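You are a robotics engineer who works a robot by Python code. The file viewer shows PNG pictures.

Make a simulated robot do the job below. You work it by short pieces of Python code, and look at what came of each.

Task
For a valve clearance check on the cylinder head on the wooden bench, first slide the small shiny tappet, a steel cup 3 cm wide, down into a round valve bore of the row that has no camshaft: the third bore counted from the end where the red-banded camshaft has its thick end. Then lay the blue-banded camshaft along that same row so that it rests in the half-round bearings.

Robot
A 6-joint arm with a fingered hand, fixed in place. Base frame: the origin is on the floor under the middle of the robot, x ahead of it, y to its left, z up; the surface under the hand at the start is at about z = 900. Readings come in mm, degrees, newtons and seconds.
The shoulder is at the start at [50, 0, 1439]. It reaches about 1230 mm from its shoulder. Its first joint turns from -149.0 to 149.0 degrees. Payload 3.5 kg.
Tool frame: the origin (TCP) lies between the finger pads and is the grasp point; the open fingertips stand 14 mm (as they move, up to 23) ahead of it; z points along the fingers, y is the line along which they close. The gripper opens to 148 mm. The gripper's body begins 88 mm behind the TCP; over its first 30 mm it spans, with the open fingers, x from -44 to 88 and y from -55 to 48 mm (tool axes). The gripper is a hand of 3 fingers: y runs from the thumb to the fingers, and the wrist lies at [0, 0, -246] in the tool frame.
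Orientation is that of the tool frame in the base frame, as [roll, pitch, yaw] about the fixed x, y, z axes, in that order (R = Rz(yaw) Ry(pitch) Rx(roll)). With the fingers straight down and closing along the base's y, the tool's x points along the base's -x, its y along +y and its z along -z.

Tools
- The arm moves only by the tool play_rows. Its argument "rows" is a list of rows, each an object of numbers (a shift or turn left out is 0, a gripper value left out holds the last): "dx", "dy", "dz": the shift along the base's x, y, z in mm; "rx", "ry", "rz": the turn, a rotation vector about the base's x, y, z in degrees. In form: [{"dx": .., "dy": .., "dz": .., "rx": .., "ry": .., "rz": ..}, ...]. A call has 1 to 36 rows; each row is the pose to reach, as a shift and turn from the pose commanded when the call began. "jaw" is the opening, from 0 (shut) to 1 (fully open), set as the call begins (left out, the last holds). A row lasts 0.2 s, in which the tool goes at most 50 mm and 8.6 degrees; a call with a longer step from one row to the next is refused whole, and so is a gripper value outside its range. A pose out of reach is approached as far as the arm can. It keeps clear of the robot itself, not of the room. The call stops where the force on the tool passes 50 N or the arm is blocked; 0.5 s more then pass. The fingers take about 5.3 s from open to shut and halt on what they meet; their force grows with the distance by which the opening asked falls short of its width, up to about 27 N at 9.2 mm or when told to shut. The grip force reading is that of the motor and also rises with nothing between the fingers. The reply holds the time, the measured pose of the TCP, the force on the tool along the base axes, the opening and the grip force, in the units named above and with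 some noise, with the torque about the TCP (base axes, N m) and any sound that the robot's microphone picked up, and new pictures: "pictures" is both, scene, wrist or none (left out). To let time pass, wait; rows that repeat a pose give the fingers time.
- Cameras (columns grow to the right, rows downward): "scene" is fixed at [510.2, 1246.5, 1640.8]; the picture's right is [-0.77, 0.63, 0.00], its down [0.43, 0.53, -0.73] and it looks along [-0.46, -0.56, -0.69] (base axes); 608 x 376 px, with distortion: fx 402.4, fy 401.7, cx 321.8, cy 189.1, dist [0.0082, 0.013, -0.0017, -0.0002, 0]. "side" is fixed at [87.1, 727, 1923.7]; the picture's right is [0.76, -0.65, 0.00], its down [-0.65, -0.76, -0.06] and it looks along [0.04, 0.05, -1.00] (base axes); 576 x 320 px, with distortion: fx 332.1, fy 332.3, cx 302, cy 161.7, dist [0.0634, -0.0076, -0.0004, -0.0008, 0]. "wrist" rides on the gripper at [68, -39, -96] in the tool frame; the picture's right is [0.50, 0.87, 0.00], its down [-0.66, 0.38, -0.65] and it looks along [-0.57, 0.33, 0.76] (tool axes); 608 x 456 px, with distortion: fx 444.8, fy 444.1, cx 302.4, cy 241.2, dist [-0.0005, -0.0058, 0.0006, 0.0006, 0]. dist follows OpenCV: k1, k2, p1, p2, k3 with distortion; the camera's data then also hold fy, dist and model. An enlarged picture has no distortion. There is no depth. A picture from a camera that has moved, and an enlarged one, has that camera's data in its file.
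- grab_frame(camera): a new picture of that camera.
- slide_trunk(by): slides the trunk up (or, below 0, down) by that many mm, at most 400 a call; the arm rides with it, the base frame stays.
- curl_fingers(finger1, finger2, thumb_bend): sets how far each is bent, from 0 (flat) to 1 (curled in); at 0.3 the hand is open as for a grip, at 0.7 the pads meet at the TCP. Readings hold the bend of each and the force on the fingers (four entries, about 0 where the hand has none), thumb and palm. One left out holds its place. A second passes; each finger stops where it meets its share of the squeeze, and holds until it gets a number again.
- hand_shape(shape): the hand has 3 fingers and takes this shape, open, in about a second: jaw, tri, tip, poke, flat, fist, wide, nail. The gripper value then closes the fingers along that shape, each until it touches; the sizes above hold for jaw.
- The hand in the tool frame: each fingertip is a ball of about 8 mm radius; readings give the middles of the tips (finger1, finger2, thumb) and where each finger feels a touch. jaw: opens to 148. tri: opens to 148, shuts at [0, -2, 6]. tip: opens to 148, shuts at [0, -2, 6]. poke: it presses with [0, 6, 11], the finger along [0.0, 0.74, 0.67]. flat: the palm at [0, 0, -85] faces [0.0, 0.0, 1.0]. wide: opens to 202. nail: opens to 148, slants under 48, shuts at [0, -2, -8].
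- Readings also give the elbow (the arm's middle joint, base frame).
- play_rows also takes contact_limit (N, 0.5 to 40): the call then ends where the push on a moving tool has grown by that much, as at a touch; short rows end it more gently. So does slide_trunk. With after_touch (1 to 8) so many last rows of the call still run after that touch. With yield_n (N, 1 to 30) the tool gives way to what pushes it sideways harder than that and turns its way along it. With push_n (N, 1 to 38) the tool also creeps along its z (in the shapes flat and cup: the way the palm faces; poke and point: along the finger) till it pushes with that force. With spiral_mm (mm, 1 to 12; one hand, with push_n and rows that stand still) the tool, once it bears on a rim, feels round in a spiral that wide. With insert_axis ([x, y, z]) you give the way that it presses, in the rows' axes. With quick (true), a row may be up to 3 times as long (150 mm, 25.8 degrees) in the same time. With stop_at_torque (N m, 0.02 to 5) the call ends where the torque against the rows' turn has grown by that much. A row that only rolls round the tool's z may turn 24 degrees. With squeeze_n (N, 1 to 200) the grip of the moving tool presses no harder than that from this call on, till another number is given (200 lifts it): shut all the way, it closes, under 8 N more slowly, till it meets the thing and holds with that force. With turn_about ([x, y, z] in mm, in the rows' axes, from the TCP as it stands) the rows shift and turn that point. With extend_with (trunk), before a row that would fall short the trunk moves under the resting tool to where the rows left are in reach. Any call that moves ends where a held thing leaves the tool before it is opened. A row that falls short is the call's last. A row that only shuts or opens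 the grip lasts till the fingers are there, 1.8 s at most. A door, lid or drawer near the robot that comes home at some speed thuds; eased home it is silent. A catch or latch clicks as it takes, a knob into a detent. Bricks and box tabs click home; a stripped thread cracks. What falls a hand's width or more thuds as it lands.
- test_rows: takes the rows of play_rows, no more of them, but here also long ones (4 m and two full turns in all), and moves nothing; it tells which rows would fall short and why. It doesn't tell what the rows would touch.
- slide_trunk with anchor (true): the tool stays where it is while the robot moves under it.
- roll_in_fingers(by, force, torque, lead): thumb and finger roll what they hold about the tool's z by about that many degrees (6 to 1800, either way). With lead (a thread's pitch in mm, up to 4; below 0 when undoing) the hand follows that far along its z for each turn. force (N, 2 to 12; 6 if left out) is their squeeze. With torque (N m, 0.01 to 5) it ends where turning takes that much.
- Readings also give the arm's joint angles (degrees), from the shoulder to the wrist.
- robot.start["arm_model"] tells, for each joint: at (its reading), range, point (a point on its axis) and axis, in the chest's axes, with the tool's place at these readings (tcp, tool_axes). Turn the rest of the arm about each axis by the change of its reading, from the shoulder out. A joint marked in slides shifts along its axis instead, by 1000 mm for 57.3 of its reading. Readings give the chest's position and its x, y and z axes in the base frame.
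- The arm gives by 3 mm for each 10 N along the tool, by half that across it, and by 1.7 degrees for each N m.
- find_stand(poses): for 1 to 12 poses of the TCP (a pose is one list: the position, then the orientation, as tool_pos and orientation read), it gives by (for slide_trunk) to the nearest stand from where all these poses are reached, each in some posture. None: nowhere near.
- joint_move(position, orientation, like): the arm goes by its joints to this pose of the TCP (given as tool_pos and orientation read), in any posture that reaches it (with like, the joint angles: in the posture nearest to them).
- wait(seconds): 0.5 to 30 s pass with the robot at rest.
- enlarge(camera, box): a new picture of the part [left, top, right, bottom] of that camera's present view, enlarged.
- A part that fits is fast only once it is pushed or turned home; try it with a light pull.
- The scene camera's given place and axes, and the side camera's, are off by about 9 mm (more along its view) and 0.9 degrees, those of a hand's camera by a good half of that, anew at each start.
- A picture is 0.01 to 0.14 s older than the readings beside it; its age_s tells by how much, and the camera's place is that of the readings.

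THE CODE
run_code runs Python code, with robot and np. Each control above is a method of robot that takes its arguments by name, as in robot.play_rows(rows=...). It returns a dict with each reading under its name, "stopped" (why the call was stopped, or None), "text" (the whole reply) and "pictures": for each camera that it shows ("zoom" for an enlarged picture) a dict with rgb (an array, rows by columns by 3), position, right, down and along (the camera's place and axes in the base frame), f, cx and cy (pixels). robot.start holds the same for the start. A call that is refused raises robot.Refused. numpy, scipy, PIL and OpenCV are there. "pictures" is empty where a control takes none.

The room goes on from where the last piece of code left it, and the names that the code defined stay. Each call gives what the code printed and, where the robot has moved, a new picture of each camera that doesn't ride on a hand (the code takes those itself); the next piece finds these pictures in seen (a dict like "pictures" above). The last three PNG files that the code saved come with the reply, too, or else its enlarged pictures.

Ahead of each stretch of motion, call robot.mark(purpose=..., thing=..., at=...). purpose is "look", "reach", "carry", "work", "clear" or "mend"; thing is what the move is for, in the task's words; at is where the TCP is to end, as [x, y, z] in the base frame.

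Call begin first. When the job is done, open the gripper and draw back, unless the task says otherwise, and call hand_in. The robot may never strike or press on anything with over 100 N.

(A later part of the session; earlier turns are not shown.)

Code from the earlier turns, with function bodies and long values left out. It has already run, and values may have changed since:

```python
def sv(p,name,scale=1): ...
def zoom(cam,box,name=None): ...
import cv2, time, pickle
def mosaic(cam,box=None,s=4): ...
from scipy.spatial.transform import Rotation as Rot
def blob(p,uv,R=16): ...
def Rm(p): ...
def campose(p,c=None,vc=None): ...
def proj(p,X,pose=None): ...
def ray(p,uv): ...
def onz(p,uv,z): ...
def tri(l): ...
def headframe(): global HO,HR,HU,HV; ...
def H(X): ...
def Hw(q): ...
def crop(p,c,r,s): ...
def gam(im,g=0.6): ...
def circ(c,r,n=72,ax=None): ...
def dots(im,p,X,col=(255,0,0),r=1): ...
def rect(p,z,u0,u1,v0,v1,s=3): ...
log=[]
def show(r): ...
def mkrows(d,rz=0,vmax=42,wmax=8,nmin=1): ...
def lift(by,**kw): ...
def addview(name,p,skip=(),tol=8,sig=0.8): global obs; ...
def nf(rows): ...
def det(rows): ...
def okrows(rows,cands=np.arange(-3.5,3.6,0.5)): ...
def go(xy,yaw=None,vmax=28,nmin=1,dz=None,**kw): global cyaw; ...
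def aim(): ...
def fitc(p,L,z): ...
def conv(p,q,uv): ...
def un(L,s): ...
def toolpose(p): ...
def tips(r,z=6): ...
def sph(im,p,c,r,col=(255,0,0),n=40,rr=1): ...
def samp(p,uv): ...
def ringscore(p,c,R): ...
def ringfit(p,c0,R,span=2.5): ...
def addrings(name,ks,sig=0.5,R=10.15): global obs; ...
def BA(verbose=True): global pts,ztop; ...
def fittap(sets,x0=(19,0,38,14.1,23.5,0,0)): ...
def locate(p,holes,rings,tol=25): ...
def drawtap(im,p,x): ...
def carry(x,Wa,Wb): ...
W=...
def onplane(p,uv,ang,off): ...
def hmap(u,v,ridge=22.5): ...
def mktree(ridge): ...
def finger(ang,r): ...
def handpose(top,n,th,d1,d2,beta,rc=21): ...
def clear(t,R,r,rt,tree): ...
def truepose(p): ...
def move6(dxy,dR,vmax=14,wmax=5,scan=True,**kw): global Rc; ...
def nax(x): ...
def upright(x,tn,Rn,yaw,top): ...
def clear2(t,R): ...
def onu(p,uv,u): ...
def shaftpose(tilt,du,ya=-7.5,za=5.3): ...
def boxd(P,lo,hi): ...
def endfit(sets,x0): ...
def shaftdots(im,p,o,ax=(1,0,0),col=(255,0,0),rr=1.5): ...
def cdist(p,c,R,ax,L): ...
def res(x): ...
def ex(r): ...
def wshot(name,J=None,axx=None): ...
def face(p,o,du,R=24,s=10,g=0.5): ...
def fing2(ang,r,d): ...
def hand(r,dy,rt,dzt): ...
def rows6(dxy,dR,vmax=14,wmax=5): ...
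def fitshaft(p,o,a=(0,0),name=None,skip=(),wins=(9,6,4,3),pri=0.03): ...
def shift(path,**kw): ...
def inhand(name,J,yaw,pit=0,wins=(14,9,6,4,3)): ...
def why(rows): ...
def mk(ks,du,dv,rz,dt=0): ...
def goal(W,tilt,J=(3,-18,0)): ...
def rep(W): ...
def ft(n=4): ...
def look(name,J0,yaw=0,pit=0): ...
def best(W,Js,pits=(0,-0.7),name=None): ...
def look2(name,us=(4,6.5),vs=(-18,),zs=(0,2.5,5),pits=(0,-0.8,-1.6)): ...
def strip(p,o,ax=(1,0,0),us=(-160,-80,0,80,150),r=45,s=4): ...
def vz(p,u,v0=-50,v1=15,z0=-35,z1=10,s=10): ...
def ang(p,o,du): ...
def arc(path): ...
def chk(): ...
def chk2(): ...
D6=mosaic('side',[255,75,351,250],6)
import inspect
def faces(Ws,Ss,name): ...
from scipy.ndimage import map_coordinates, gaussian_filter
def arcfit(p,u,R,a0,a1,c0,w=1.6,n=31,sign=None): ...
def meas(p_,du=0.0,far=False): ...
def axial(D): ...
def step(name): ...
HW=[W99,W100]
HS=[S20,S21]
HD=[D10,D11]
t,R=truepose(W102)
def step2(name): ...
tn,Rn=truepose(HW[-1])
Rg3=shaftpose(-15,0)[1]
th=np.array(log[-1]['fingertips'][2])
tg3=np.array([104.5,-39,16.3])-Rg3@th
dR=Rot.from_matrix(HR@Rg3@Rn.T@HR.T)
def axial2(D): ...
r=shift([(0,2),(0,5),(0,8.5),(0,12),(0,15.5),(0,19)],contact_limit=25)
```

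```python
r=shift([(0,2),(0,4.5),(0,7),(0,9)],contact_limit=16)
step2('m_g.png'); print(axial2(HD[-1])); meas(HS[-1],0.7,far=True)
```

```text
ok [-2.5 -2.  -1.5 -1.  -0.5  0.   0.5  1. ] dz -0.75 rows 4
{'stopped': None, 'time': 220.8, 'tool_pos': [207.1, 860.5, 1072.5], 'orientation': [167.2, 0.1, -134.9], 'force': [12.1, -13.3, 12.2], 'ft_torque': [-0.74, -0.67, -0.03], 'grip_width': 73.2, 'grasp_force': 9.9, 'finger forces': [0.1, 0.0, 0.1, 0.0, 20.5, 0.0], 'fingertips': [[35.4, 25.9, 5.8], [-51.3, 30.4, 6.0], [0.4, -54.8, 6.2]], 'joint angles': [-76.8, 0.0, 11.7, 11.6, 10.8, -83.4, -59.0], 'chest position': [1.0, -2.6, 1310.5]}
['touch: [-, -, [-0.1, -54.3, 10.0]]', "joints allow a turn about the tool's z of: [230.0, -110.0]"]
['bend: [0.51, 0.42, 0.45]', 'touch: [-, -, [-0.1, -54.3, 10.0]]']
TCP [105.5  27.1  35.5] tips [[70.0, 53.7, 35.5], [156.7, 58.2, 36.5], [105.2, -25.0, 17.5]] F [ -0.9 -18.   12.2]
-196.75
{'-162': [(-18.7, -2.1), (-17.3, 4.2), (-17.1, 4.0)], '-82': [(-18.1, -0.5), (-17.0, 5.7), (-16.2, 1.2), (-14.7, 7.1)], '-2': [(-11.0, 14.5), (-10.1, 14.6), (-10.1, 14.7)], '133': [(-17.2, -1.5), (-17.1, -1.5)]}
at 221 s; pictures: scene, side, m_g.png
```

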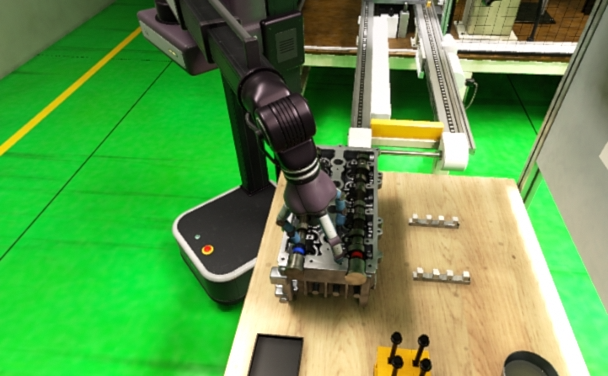

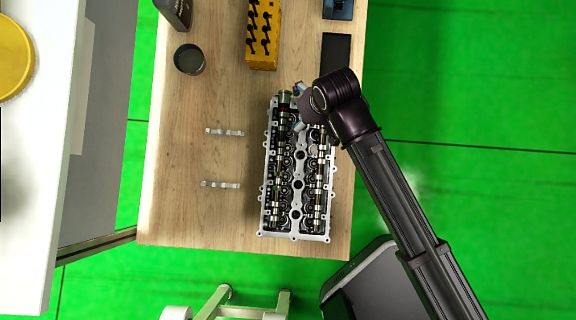

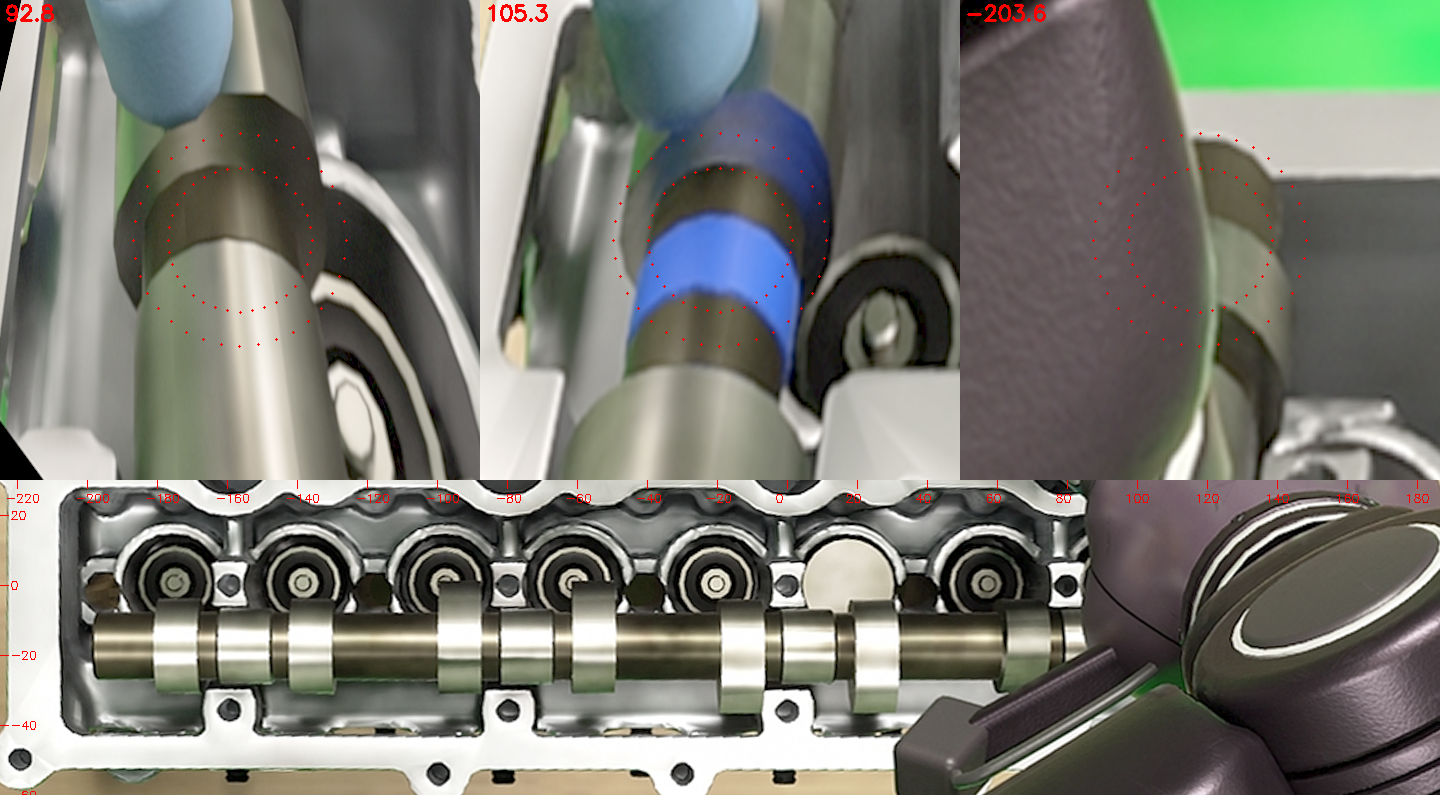

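```python
r=lift(2.0,contact_limit=15); ex(r)
step2('m_h.png'); print(axial2(HD[-1])); meas(HS[-1],0.7,far=True)
```

```text
{'stopped': None, 'time': 221.9, 'tool_pos': [197.1, 867.5, 1074.6], 'orientation': [165.1, 0.1, -134.7], 'force': [0.1, -1.0, -0.1], 'ft_torque': [-0.01, -0.04, -0.04], 'grip_width': 66.2, 'grasp_force': 0.0, 'finger forces': [0.1, 0.1, 0.1, 0.1, 0.0, 0.1], 'fingertips': [[35.4, 25.9, 5.8], [-51.3, 30.4, 6.0], [0.0, -47.7, 7.1]], 'joint angles': [-76.7, 0.0, 11.6, 11.6, 12.7, -82.2, -59.3], 'chest position': [0.7, -0.5, 1311.4]}
['the hand was carried 12.0 mm aside']
['bend: [0.51, 0.42, 0.5]']
TCP [105.1  39.4  38.1] tips [[69.7, 65.8, 39.2], [156.3, 70.5, 40.2], [105.3, -4.9, 19.0]] F [-0.6 -0.8 -0.1]
-196.85
{'-162': [(-22.3, -0.0), (-18.8, 3.5), (-18.7, 3.6)], '-82': [(-20.8, 7.2), (-17.6, 1.9), (-16.6, -1.8), (-16.2, 2.6)], '-2': [(-18.2, 3.8), (-17.5, 4.5), (-16.5, -0.4)], '133': [(-17.0, -0.6)]}
at 222 s; pictures: scene, side, m_h.png
```

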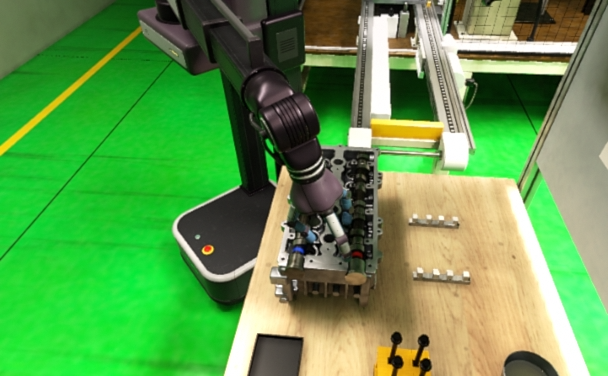

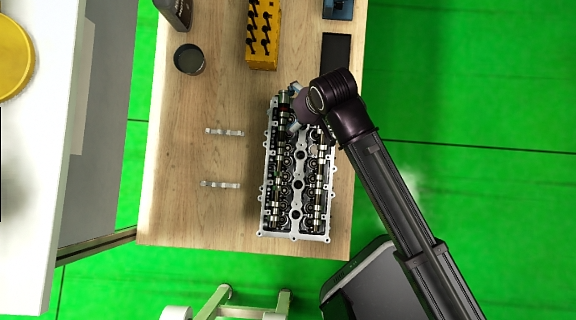

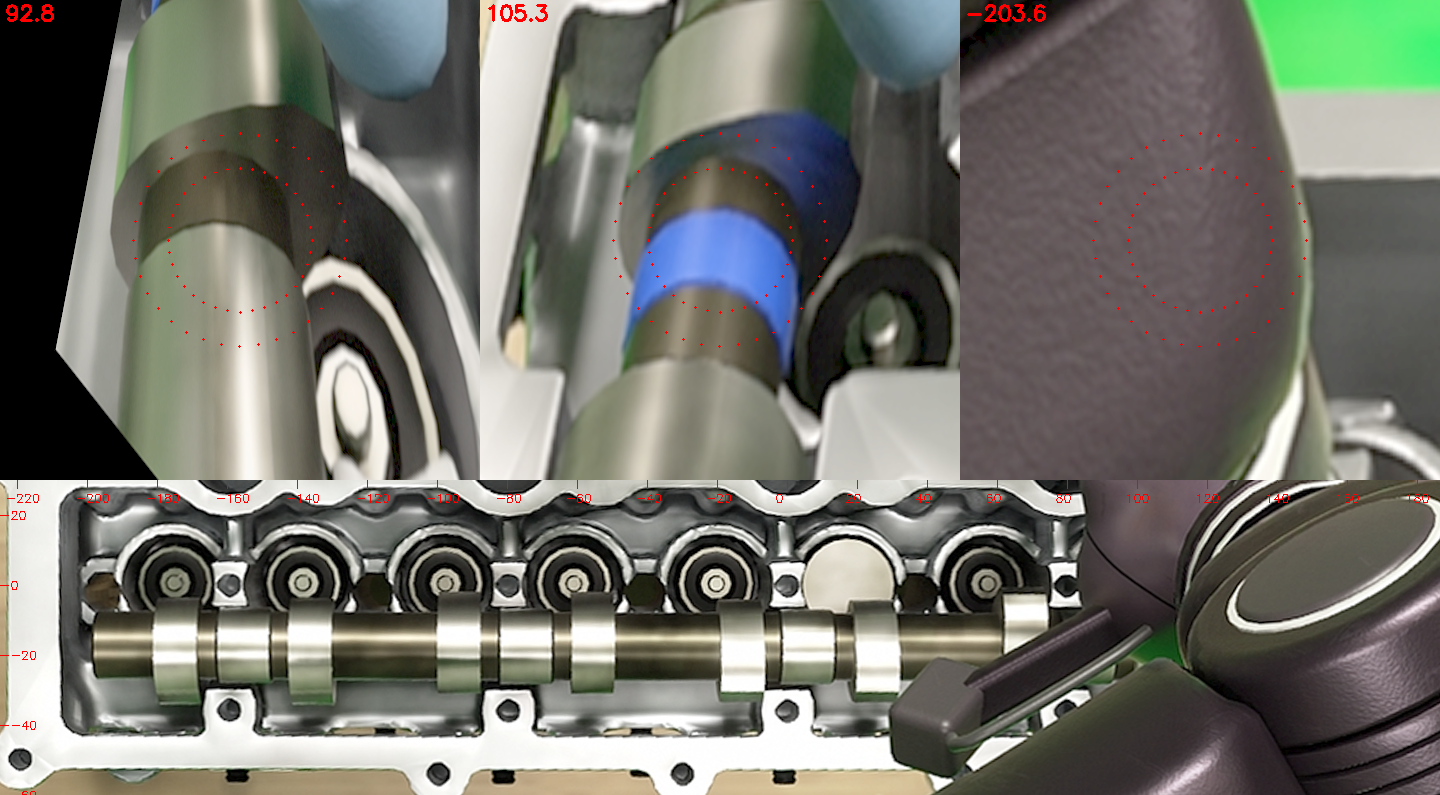

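```python
sv(gam(HS[-1]['rgb'],0.7),'s_h.png'); sv(gam(HW[-1]['rgb'],0.7),'w_h.png',0.8)
for k in (-4,-3,-2,-1):
    try: print(k,'78',arcfit(HS[k],5.5+72.9,10.45,-70,0,(-17.5,0),sign=-1))
    except Exception as e: print(e)
sv(np.vstack([rect(HD[k],0,-215,-45,-45,10,8) for k in (-4,-1)]),'d_h.png')
```

```text
-4 78 ([-17.86, 0.49], 0.04)
-3 78 ([-17.57, 0.06], 0.04)
-2 78 ([-19.94, -0.67], 0.34)
-1 78 ([-17.68, 0.56], 0.04)
at 222 s; pictures: s_h.png, w_h.png, d_h.png
```

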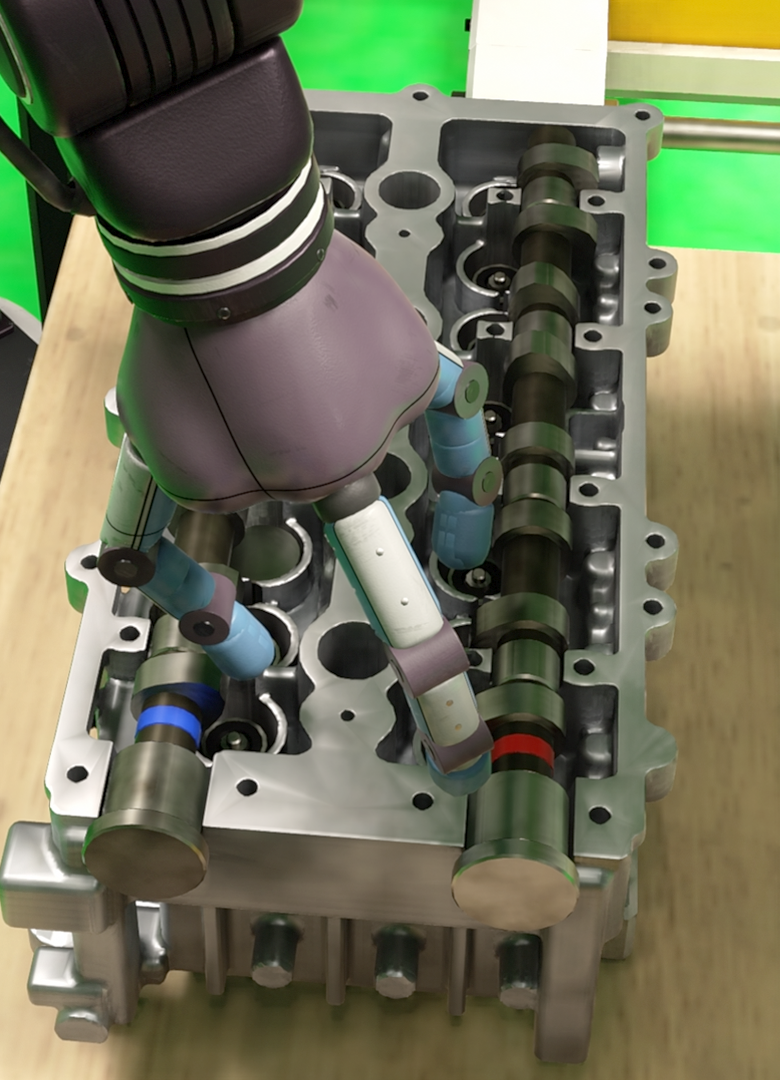

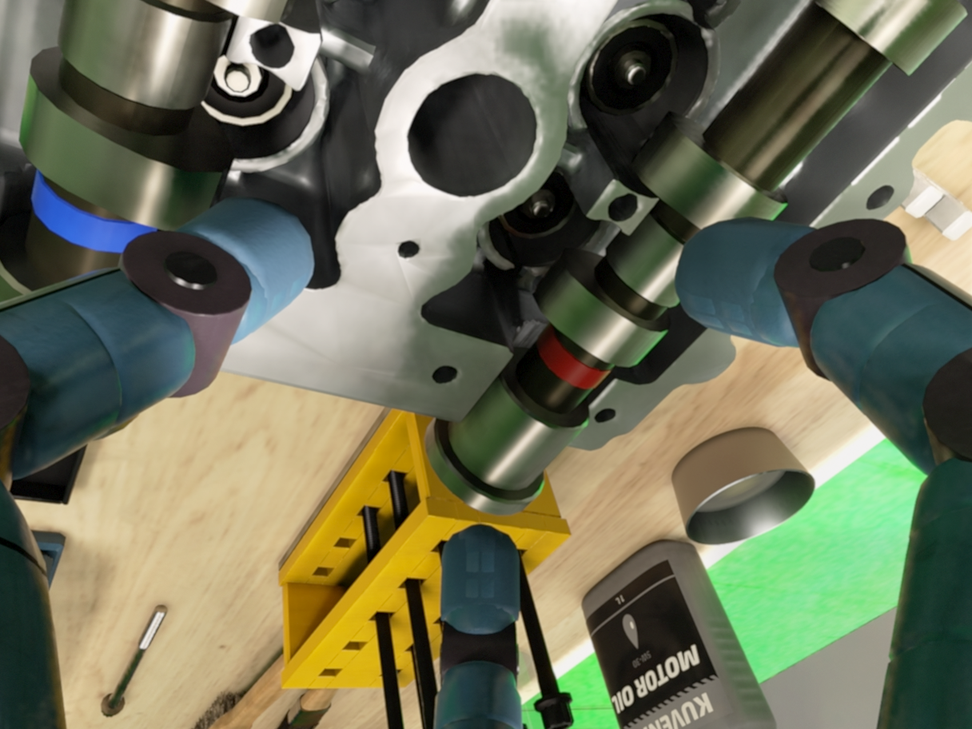

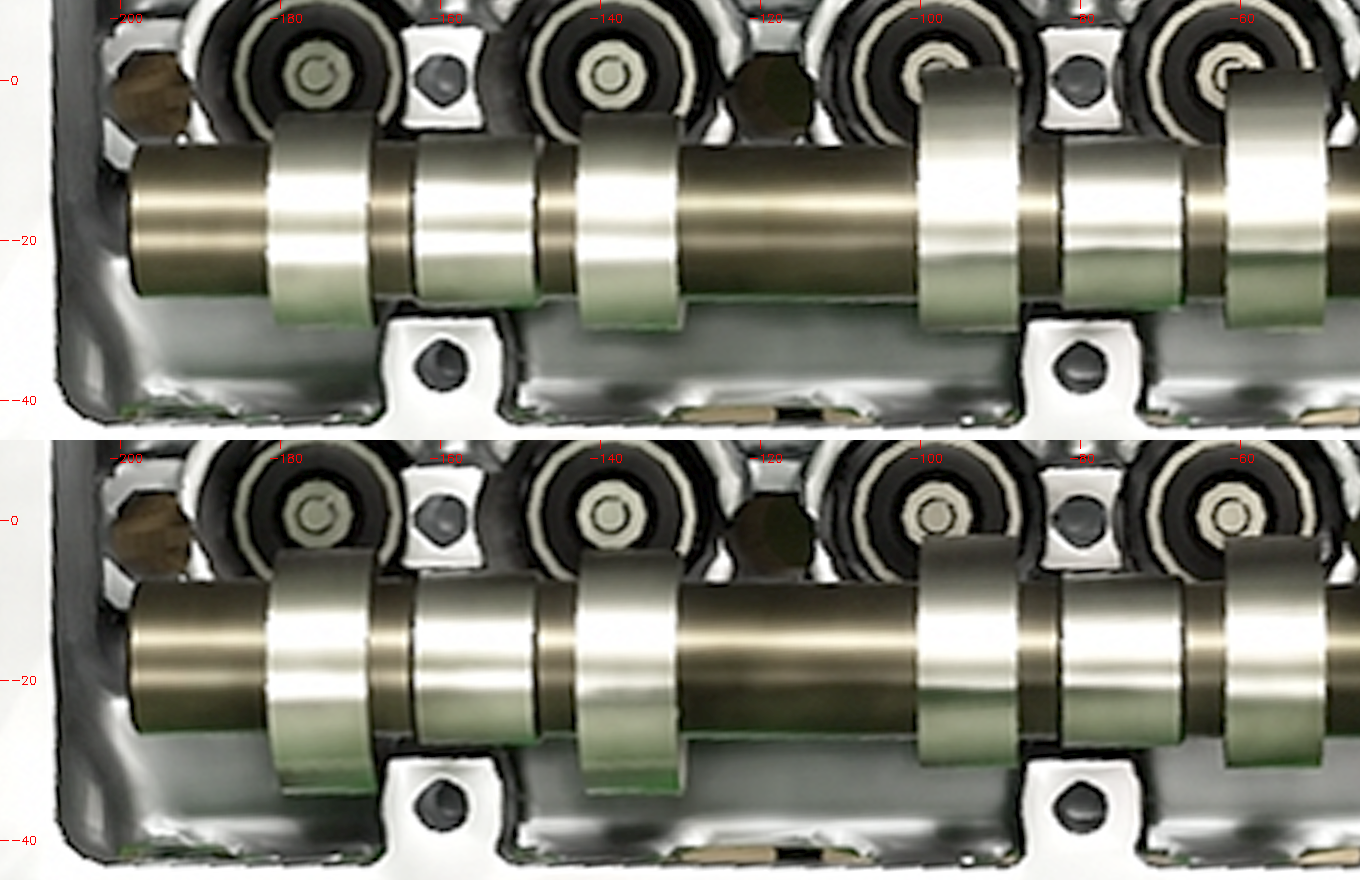

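```python
def edge_u(D,u0,vs,z,sg,w=2.0):
    uu=np.arange(u0-w,u0+w,0.02); acc=0
    for v_ in vs:
        uv=proj(D,Hw(np.stack([uu,np.full_like(uu,v_),np.full_like(uu,z)],-1)))
        acc=acc+map_coordinates(D['rgb'].astype(float).mean(-1),[uv[:,1],uv[:,0]],order=1)
    g=np.clip(sg*gaussian_filter(np.gradient(acc),10),0,None); g=np.clip(g-0.4*g.max(),0,None)
    return round(float((uu*g).sum()/g.sum()),2)
vs=np.arange(-24,-10,0.25)
for nm,D in (('D6',D6),('+17',HD[-8]),('+9',HD[-5]),('+9',HD[-4]),('+17',HD[-3]),('+17',HD[-2]),('+47',HD[-1])):
    print(nm,[edge_u(D,u0,vs,0,sg) for u0,sg in ((-198.8,1),(-181.6,1),(-169,-1),(-163.3,1),(-148,-1),(-82.2,1),(-67.2,-1),(-1,1),(14,-1))])
def edge_arc(k,du,R,a0,a1,c0,sg=None):
    try: return arcfit(HS[k],5.5+du,R,a0,a1,c0,sign=sg)
    except Exception as e: return None
for k in (-8,-5,-4,-3,-1):
    print(k,'band',edge_arc(k,109.8,9.9,-60,60,(-17.5,-0.5)),edge_arc(k,117,9.9,-60,60,(-17.5,-0.5)),'thick',edge_arc(k,128.5,15,-60,60,(-17.5,-1)),'end',edge_arc(k,162.3,19,-60,60,(-18,-1.5),1),edge_arc(k,162.3,19,100,260,(-18,-1.5)))
```

```text
D6 [-199.31, -182.35, -169.99, -163.92, -149.27, -82.78, -68.15, -0.83, 14.03]
code189:7: RuntimeWarning: invalid value encountered in scalar divide
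  return round(float((uu*g).sum()/g.sum()),2)
+17 [-198.48, -181.57, -169.22, -163.15, -148.51, -82.06, -66.95, nan, nan]
+9 [-198.43, -181.53, -169.17, -163.12, -148.49, -82.05, -67.44, -2.54, 14.18]
+9 [-198.46, -181.55, -169.19, -163.11, -148.49, -82.05, -67.45, -1.13, 13.45]
+17 [-198.39, -181.46, -169.11, -163.05, -148.39, -81.94, -67.33, -1.05, 13.54]
+17 [-198.37, -181.46, -169.11, -163.05, -148.37, -81.94, -67.32, -1.03, 13.54]
+47 [-198.49, -181.63, -169.27, -163.16, -148.56, -82.16, -67.55, -1.26, 13.36]
-8 band ([-18.25, -1.76], 0.05) ([-18.81, -1.55], 0.13) thick ([-18.22, -1.19], 0.1) end ([-20.0, -2.51], 0.25) ([-18.44, -2.01], 0.33)
-5 band ([-18.15, -1.57], 0.08) ([-18.73, -1.53], 0.26) thick ([-19.1, -1.12], 0.21) end ([-19.48, -1.98], 0.16) ([-18.2, -2.08], 0.35)
-4 band ([-17.84, -1.47], 0.04) ([-18.2, -1.45], 0.11) thick ([-17.65, -0.94], 0.07) end ([-19.77, -2.18], 0.21) ([-18.34, -2.04], 0.32)
-3 band ([-17.46, -1.93], 0.04) ([-17.76, -1.86], 0.11) thick ([-17.24, -1.46], 0.07) end ([-19.38, -2.84], 0.23) ([-17.6, -2.03], 0.21)
-1 band ([-17.69, -1.28], 0.05) ([-18.06, -0.95], 0.08) thick ([-17.34, -0.67], 0.12) end ([-19.59, -1.92], 0.2) ([-18.43, -2.12], 0.31)
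at 222 s; pictures: none, as the robot has not moved
```

```python
g=robot.grab_frame(camera='wrist'); print(g['text'])
HN=['E0i','E1i','R0i','R1i','R0o','m1']
W=mosaic('wrist',None,2); locate(W,['E1i','R0i','R1i','R0o','m1'],[]); t,R=truepose(W); print(t)
if 'fingertips' in g: print([(t+R@np.array(q)).round(1).tolist() for q in g['fingertips']])
```

```text
taken
Traceback (most recent call last):
  File "code190", line 3, in <module>
    W=mosaic('wrist',None,2); locate(W,['E1i','R0i','R1i','R0o','m1'],[]); t,R=truepose(W); print(t)
                              ~~~~~~^^^^^^^^^^^^^^^^^^^^^^^^^^^^^^^^^^^^^
  File "code32", line 16, in locate
    s=least_squares(lambda v:np.concatenate([((proj(p,X,campose(p,None,v))-U)/sg).ravel(),v/VS]),p['vc'],loss='soft_l1',f_scale=2)
  File "code32", line 16, in <lambda>
    s=least_squares(lambda v:np.concatenate([((proj(p,X,campose(p,None,v))-U)/sg).ravel(),v/VS]),p['vc'],loss='soft_l1',f_scale=2)
                                               ~~~~^^^^^^^^^^^^^^^^^^^^^^^
  File "code4", line 55, in proj
    q=(np.asarray(X,float)-t)@R
       ~~~~~~~~~~~~~~~~~~~^~
ValueError: operands could not be broadcast together with shapes (0,) (3,)
at 222 s; pictures: 2834_zoom.png, 2835_zoom.png, 2836_zoom.png
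```

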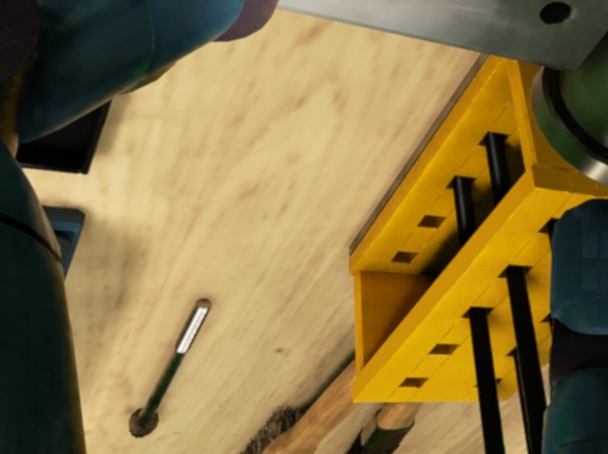

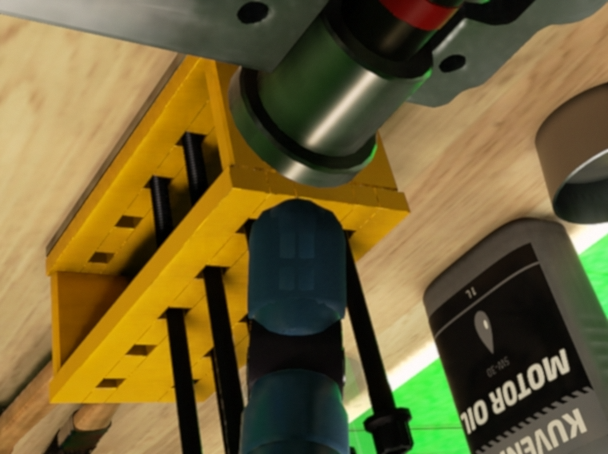

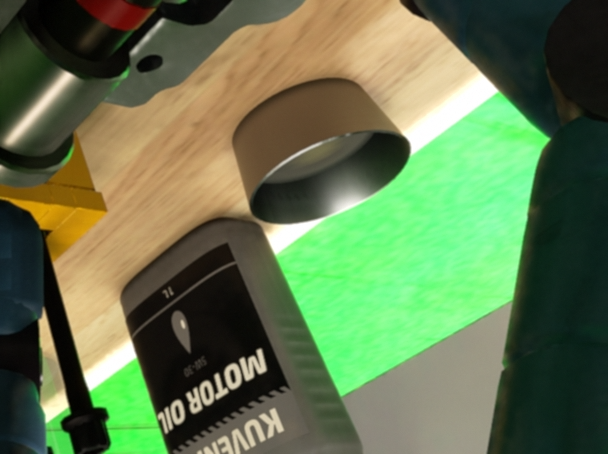

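```python
src=inspect.getsource(locate).replace("views['W10']['vc'].copy()","VC0.copy()")
VC0=HW[-3]['vc'].copy(); exec(src)
locate(W,['E1i','R0i','R1i','R0o','m1'],[],tol=35); t,R=truepose(W); print(t,t+R@np.array([0,-47.7,7.1]))
HW[-1]=W
S=mosaic('scene',[270,130,400,310],6)
def grid(im,R=30,s=8):
    for k in range(-30,31,5):
        x=int((R+k)*s); cv2.line(im,(x,0),(x,im.shape[0]),(0,200,200),1) if k%10==0 else None; cv2.line(im,(0,x),(im.shape[1],x),(0,200,200),1) if k%10==0 else None
    return im
row=lambda W_,S_:np.hstack([grid(face(W_,[5.5,-10,10],99,R=30,s=8,g=0.45)),grid(face(S_,[5.5,-10,10],99,R=30,s=8)),grid(face(S_,[5.5,-10,10],105.3,R=30,s=8))])
sv(np.vstack([row(HW[-3],HS[-3]),row(W,S)]),'n_a.png')
```

```text
{'R0i': 0.5, 'R1i': 0.3, 'R0o': 1.3, 'm1': 0.9} [ 2.38 -0.48  0.21  0.06  0.11 -0.03]
[103.23  42.89  38.71] [103.52  -1.36  19.53]
at 222 s; pictures: n_a.png
```

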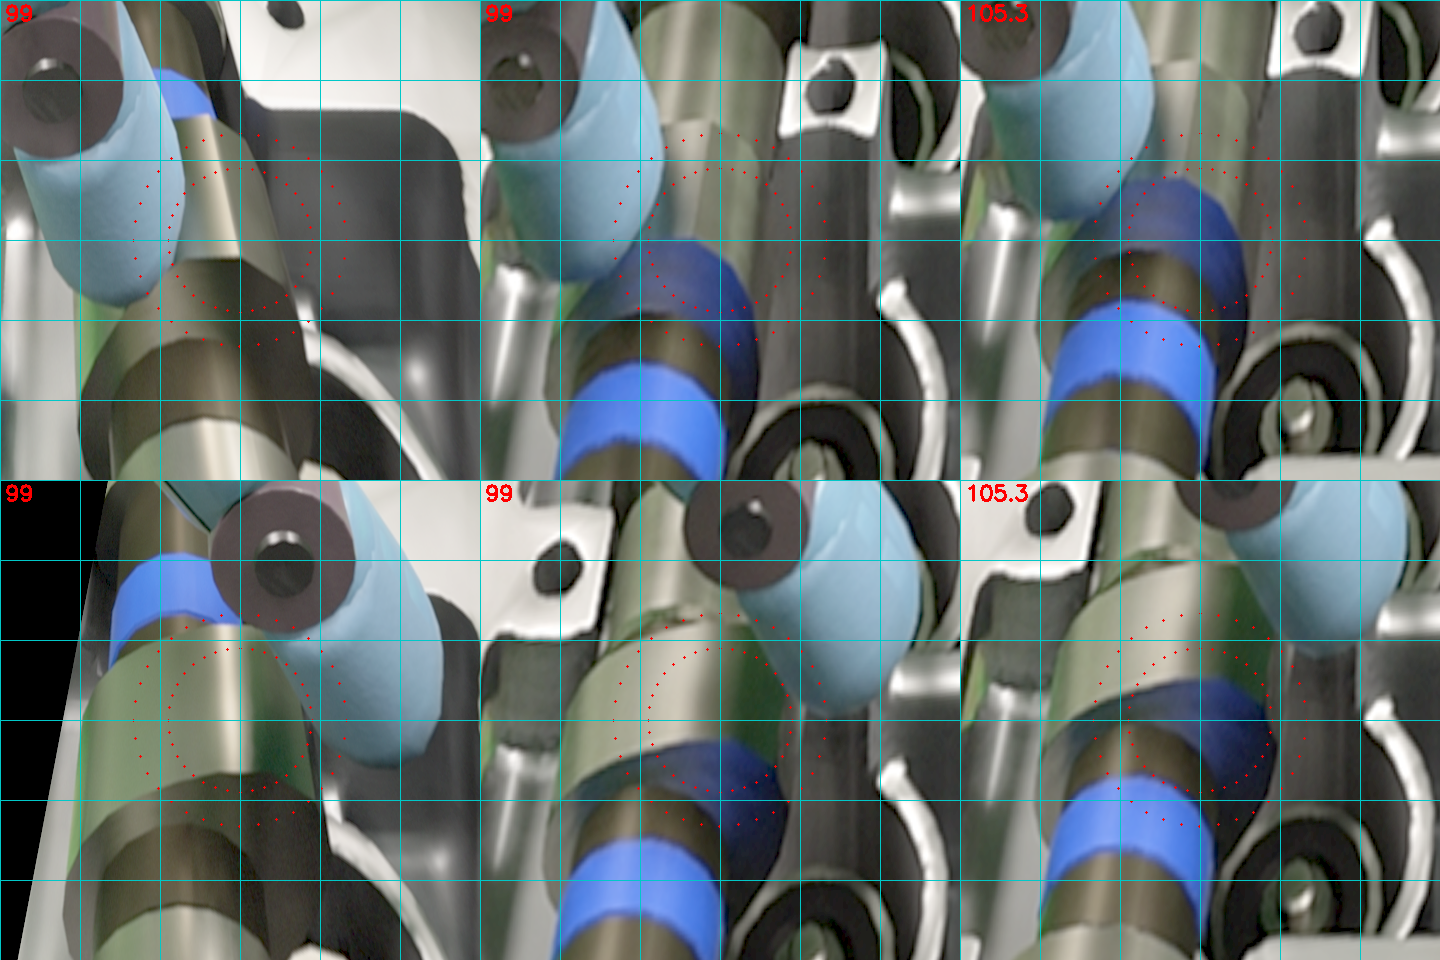

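```python
Rc=Rot.from_euler('xyz',log[-1]['orientation'],degrees=True)
HN=['E0i','E1i','R0i','R0o','m1']
r=shift([(0.2,-2),(0.5,-6),(0.9,-10.5),(1.3,-14.5),(1.5,-17)],contact_limit=5)
r=lift(-5.5,contact_limit=20); ex(r)
step2('m_i.png'); meas(HS[-1],0.7,far=True)
sv(row(HW[-1],HS[-1]),'n_b.png')
```

```text
ok [-2.  -1.5 -1.  -0.5  0.   0.5  1.   1.5  2. ] dz 0.0 rows 5
{'stopped': "stopped in row 1: the force on the tool changed by as much as was asked; the commanded pose now lies on the row's line, as far along as the tool got", 'time': 222.6, 'tool_pos': [195.5, 870.2, 1074.1], 'orientation': [165.1, 0.2, -134.7], 'force': [-6.1, 8.2, 13.8], 'ft_torque': [-0.38, -0.35, 0.05], 'grip_width': 71.5, 'grasp_force': 8.6, 'finger forces': [0.1, 0.0, 0.1, 0.0, 17.5, 0.0], 'fingertips': [[35.4, 25.9, 5.8], [-51.3, 30.4, 6.0], [0.3, -53.7, 5.1]], 'joint angles': [-76.9, 0.0, 11.7, 11.7, 12.7, -82.1, -59.2], 'chest position': [-1.8, 0.4, 1312.0]}
['touch: [-, -, [3.8, -57.1, 12.6]]', "joints allow a turn about the tool's z of: [230.0, -110.0]", "stopped in row 1: the force on the tool changed by as much as was asked; the commanded pose now lies on the row's line, as far along as the tool got"]
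['bend: [0.51, 0.42, 0.43]', 'touch: [-, -, [3.8, -57.1, 12.6]]']
{'stopped': None, 'time': 223.9, 'tool_pos': [192.8, 872.8, 1068.4], 'orientation': [165.9, 0.2, -134.4], 'force': [-8.0, 11.3, 22.7], 'ft_torque': [-0.66, -0.61, 0.05], 'grip_width': 70.2, 'grasp_force': 13.4, 'finger forces': [0.0, 0.1, 0.0, 0.2, 27.2, 0.0], 'fingertips': [[35.4, 25.9, 5.8], [-51.3, 30.4, 6.0], [-0.6, -52.2, 3.8]], 'joint angles': [-77.3, 0.0, 11.8, 11.8, 12.0, -82.5, -59.0], 'chest position': [-2.7, -0.7, 1306.6]}
['touch: [-, -, [3.1, -57.0, 10.2]]']
['bend: [0.51, 0.42, 0.42]', 'touch: [-, -, [3.1, -57.0, 10.2]]']
{'E0i': 0.2, 'E1i': 0.4, 'R0i': 0.2, 'R0o': 0.3, 'm1': 0.2} [ 0.76  0.24  0.31 -0.03  0.03  0.03]
TCP [103.5  47.8  33.1] tips [[67.9, 74.0, 33.6], [154.5, 79.2, 34.7], [104.6, -1.9, 16.8]] F [ 2.3 13.6 22.7]
{'-162': [(-17.8, 3.5), (-17.5, 0.5), (-16.7, 0.9)], '-82': [(-16.1, 0.2), (-13.8, 1.0), (-11.7, 2.0), (-10.8, 2.4)], '-2': [(-18.6, 4.6), (-16.6, 0.4), (-16.6, 0.7)], '133': [(-18.8, -0.9), (-18.7, -0.8)]}
at 224 s; pictures: scene, side, m_i.png, n_b.png
```

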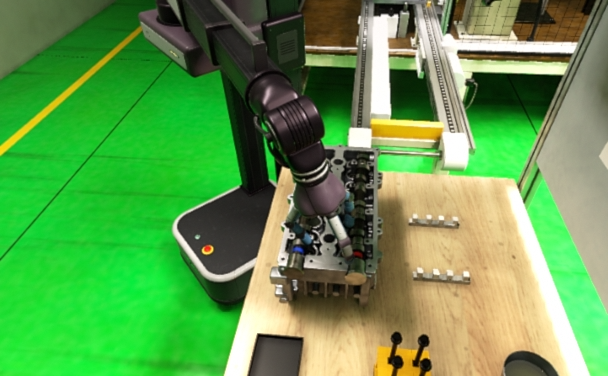

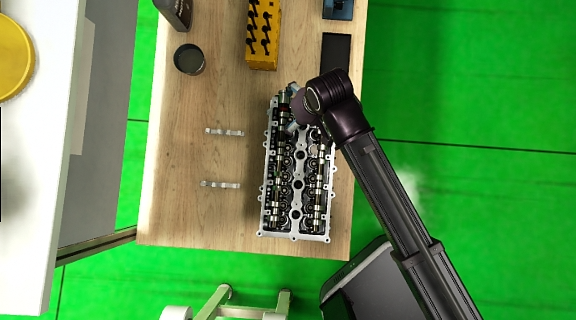

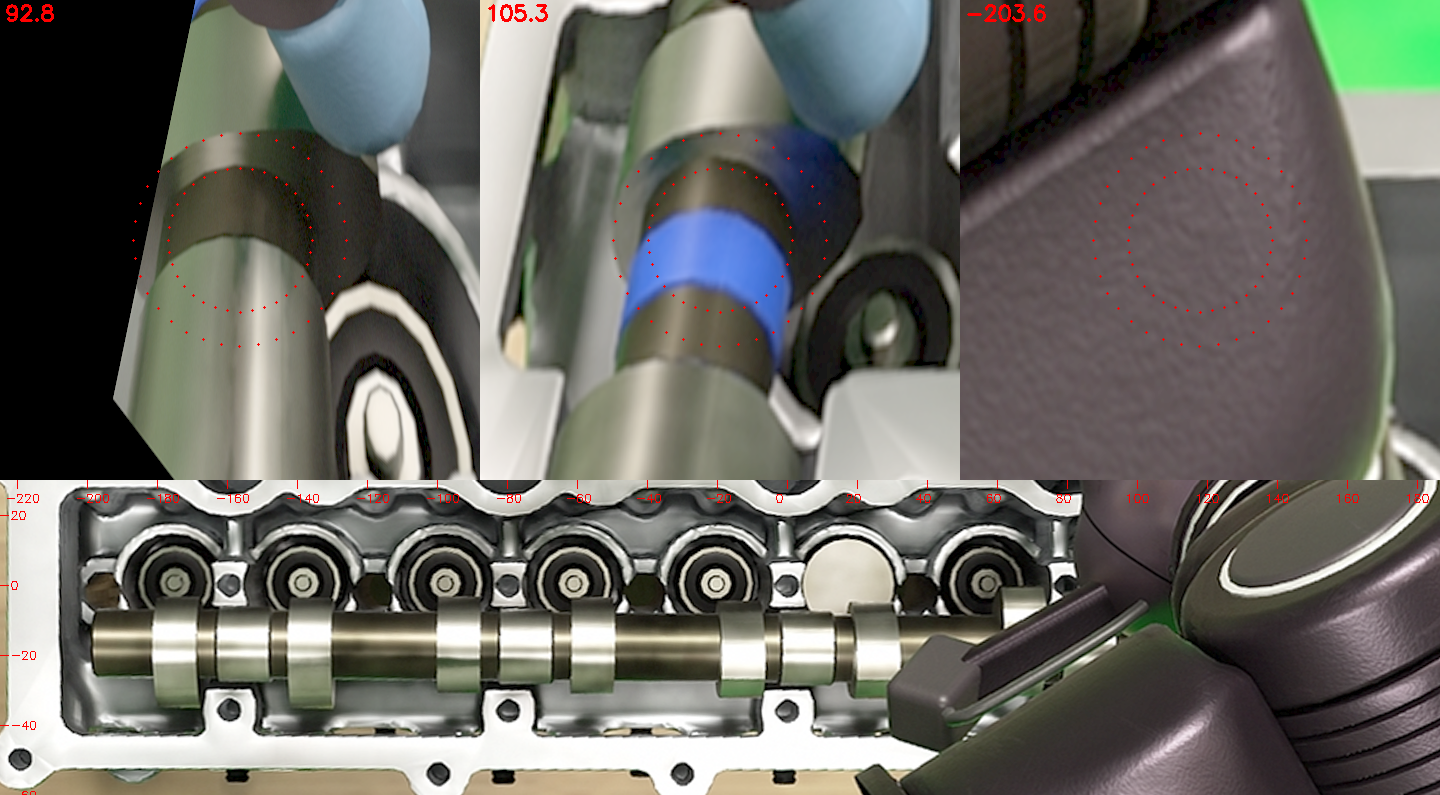

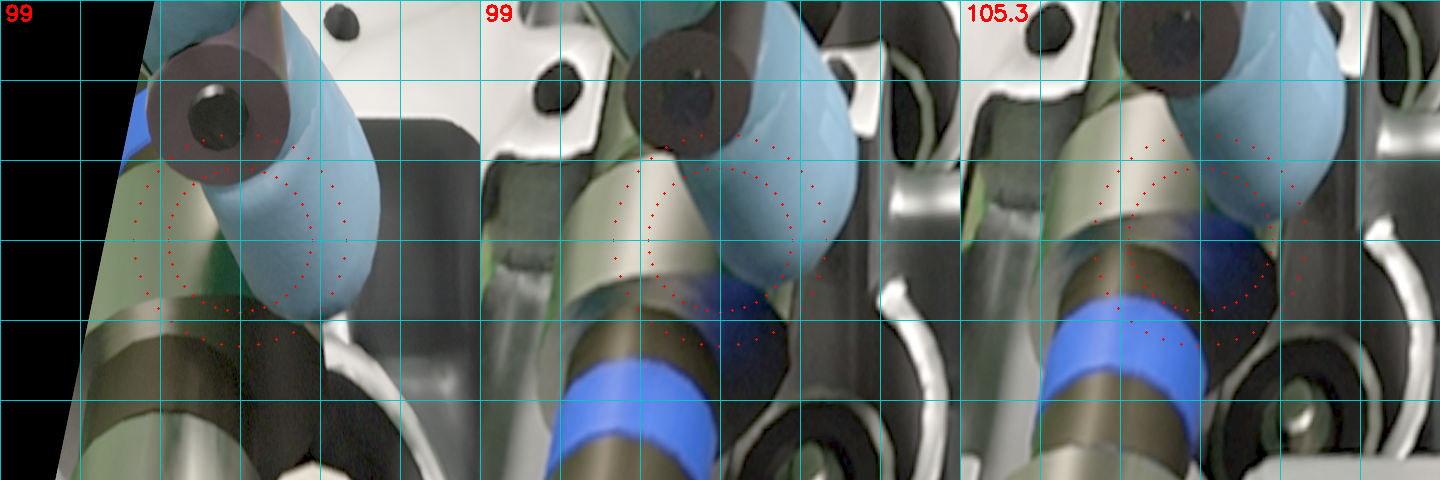

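```python
EU=((-198.8,1),(-181.6,1),(-169,-1),(-163.3,1),(-148,-1),(-82.2,1),(-67.2,-1),(-1,1),(14,-1))
for nm,D in (('+9',HD[-5]),('+17',HD[-3]),('+47',HD[-2]),('+65',HD[-1])):
    e=np.array([edge_u(D,u0,vs,0,sg) for u0,sg in EU]); print(nm,e,(e-e[5:7].mean()).round(2))
for k in (-5,-4,-2,-1): print(k,'78',edge_arc(k,72.9,10.45,-70,0,(-18,0),-1),'thick',edge_arc(k,128.5,15,-60,60,(-18,-1)))
sv(np.vstack([rect(HD[k],0,-215,-45,-45,10,8) for k in (-2,-1)]),'d_i.png')
```

```text
+9 [-198.46 -181.55 -169.19 -163.11 -148.49  -82.05  -67.45   -1.13   13.45] [-123.71 -106.8   -94.44  -88.36  -73.74   -7.3     7.3    73.62   88.2 ]
+17 [-198.37 -181.46 -169.11 -163.05 -148.37  -81.94  -67.32   -1.03   13.54] [-123.74 -106.83  -94.48  -88.42  -73.74   -7.31    7.31   73.6    88.17]
+47 [-198.49 -181.63 -169.27 -163.16 -148.56  -82.16  -67.55   -1.26   13.36] [-123.64 -106.78  -94.42  -88.3   -73.71   -7.31    7.3    73.59   88.21]
+65 [-198.7  -181.79 -169.39 -163.28 -148.66  -82.21  -67.58   -1.27   13.33] [-123.8  -106.9   -94.49  -88.38  -73.76   -7.31    7.31   73.62   88.22]
-5 78 ([-17.85, 0.49], 0.04) thick ([-17.74, -0.92], 0.07)
-4 78 ([-17.57, 0.06], 0.04) thick ([-17.25, -1.46], 0.07)
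-2 78 ([-17.69, 0.56], 0.04) thick ([-17.34, -0.67], 0.12)
-1 78 ([-19.23, 1.49], 0.24) thick ([-19.49, -0.37], 0.19)
at 224 s; pictures: d_i.png
```

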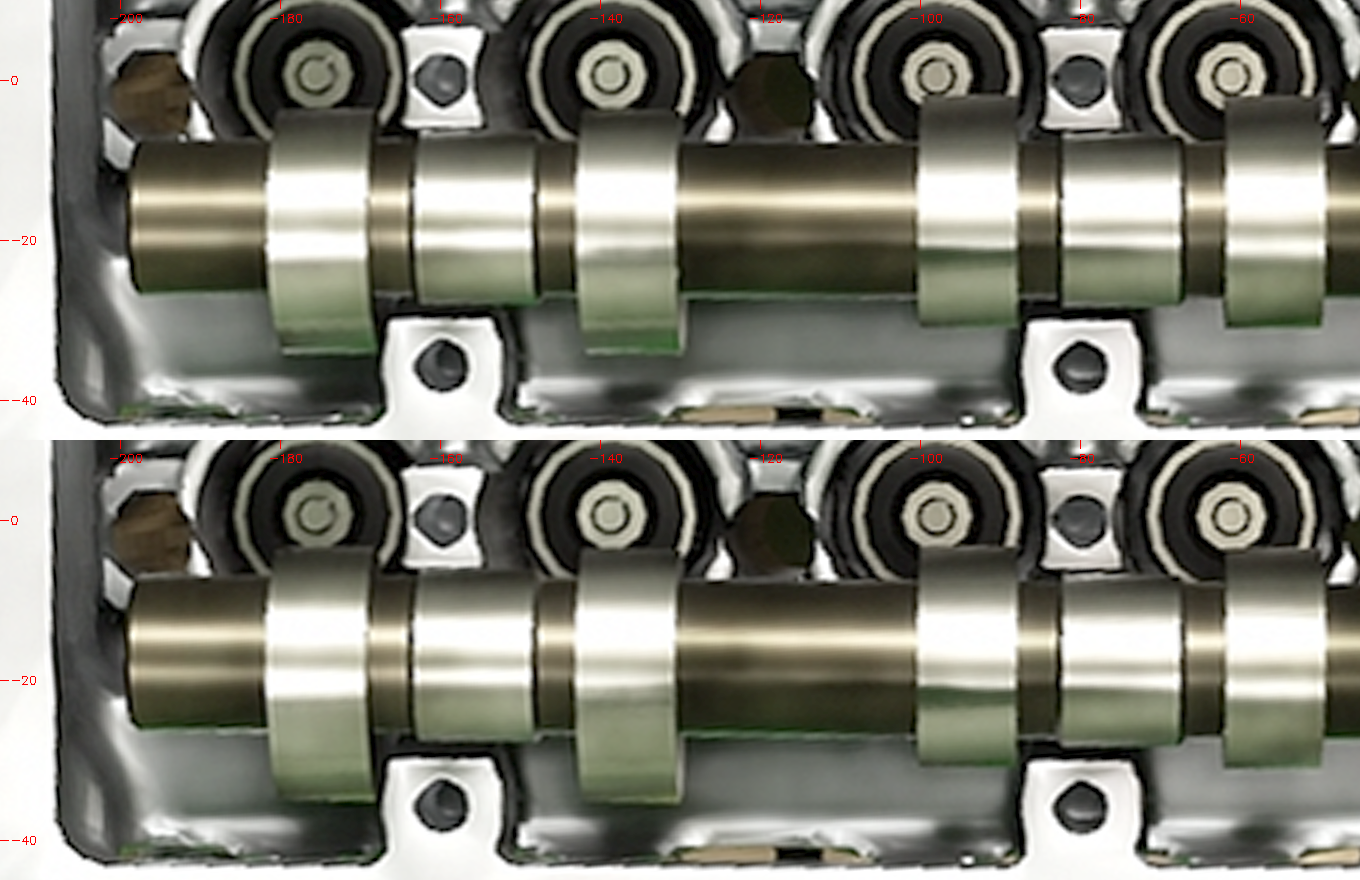

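```python
robot.mark(purpose="clear",thing="blue-banded camshaft",at=[float(x) for x in Hw([105,5,50])])
r=lift(15); ex(r)
step2('m_j.png')
e=np.array([edge_u(HD[-1],u0,vs,0,sg) for u0,sg in EU]); print(e,(e-e[5:7].mean()).round(2))
print(edge_arc(-1,72.9,10.45,-70,0,(-18,0),-1),edge_arc(-1,128.5,15,-60,60,(-18,-1)))
```

```text
{'stopped': None, 'time': 225.1, 'tool_pos': [197.7, 869.2, 1083.4], 'orientation': [165.1, 0.1, -134.8], 'force': [0.1, -0.2, -0.7], 'ft_torque': [0.0, -0.01, -0.03], 'grip_width': 74.1, 'grasp_force': 0.0, 'finger forces': [0.0, 0.0, 0.1, 0.0, 0.1, 0.0], 'fingertips': [[35.4, 25.9, 5.8], [-51.3, 30.4, 6.0], [-0.1, -56.5, 5.5]], 'joint angles': [-76.9, 0.0, 11.7, 11.6, 12.7, -82.2, -59.2], 'chest position': [0.6, 0.3, 1321.3]}
['bend: [0.51, 0.42, 0.44]']
{'E0i': 0.4, 'R0i': 0.1, 'R0o': 0.1, 'm1': 0.1} [-1.   -0.43 -0.34  0.03 -0.06  0.  ]
TCP [105.1  42.   48.1] tips [[69.6, 68.4, 49.1], [156.3, 73.1, 50.3], [105.4, -11.2, 28.3]] F [-0.1 -0.2 -0.7]
[-198.69 -181.79 -169.37 -163.26 -148.65  -82.2   -67.56   -1.25   13.37] [-123.81 -106.91  -94.49  -88.38  -73.77   -7.32    7.32   73.63   88.25]
([-19.6, -2.02], 0.43) ([-19.14, -0.51], 0.2)
at 225 s; pictures: scene, side, m_j.png
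```

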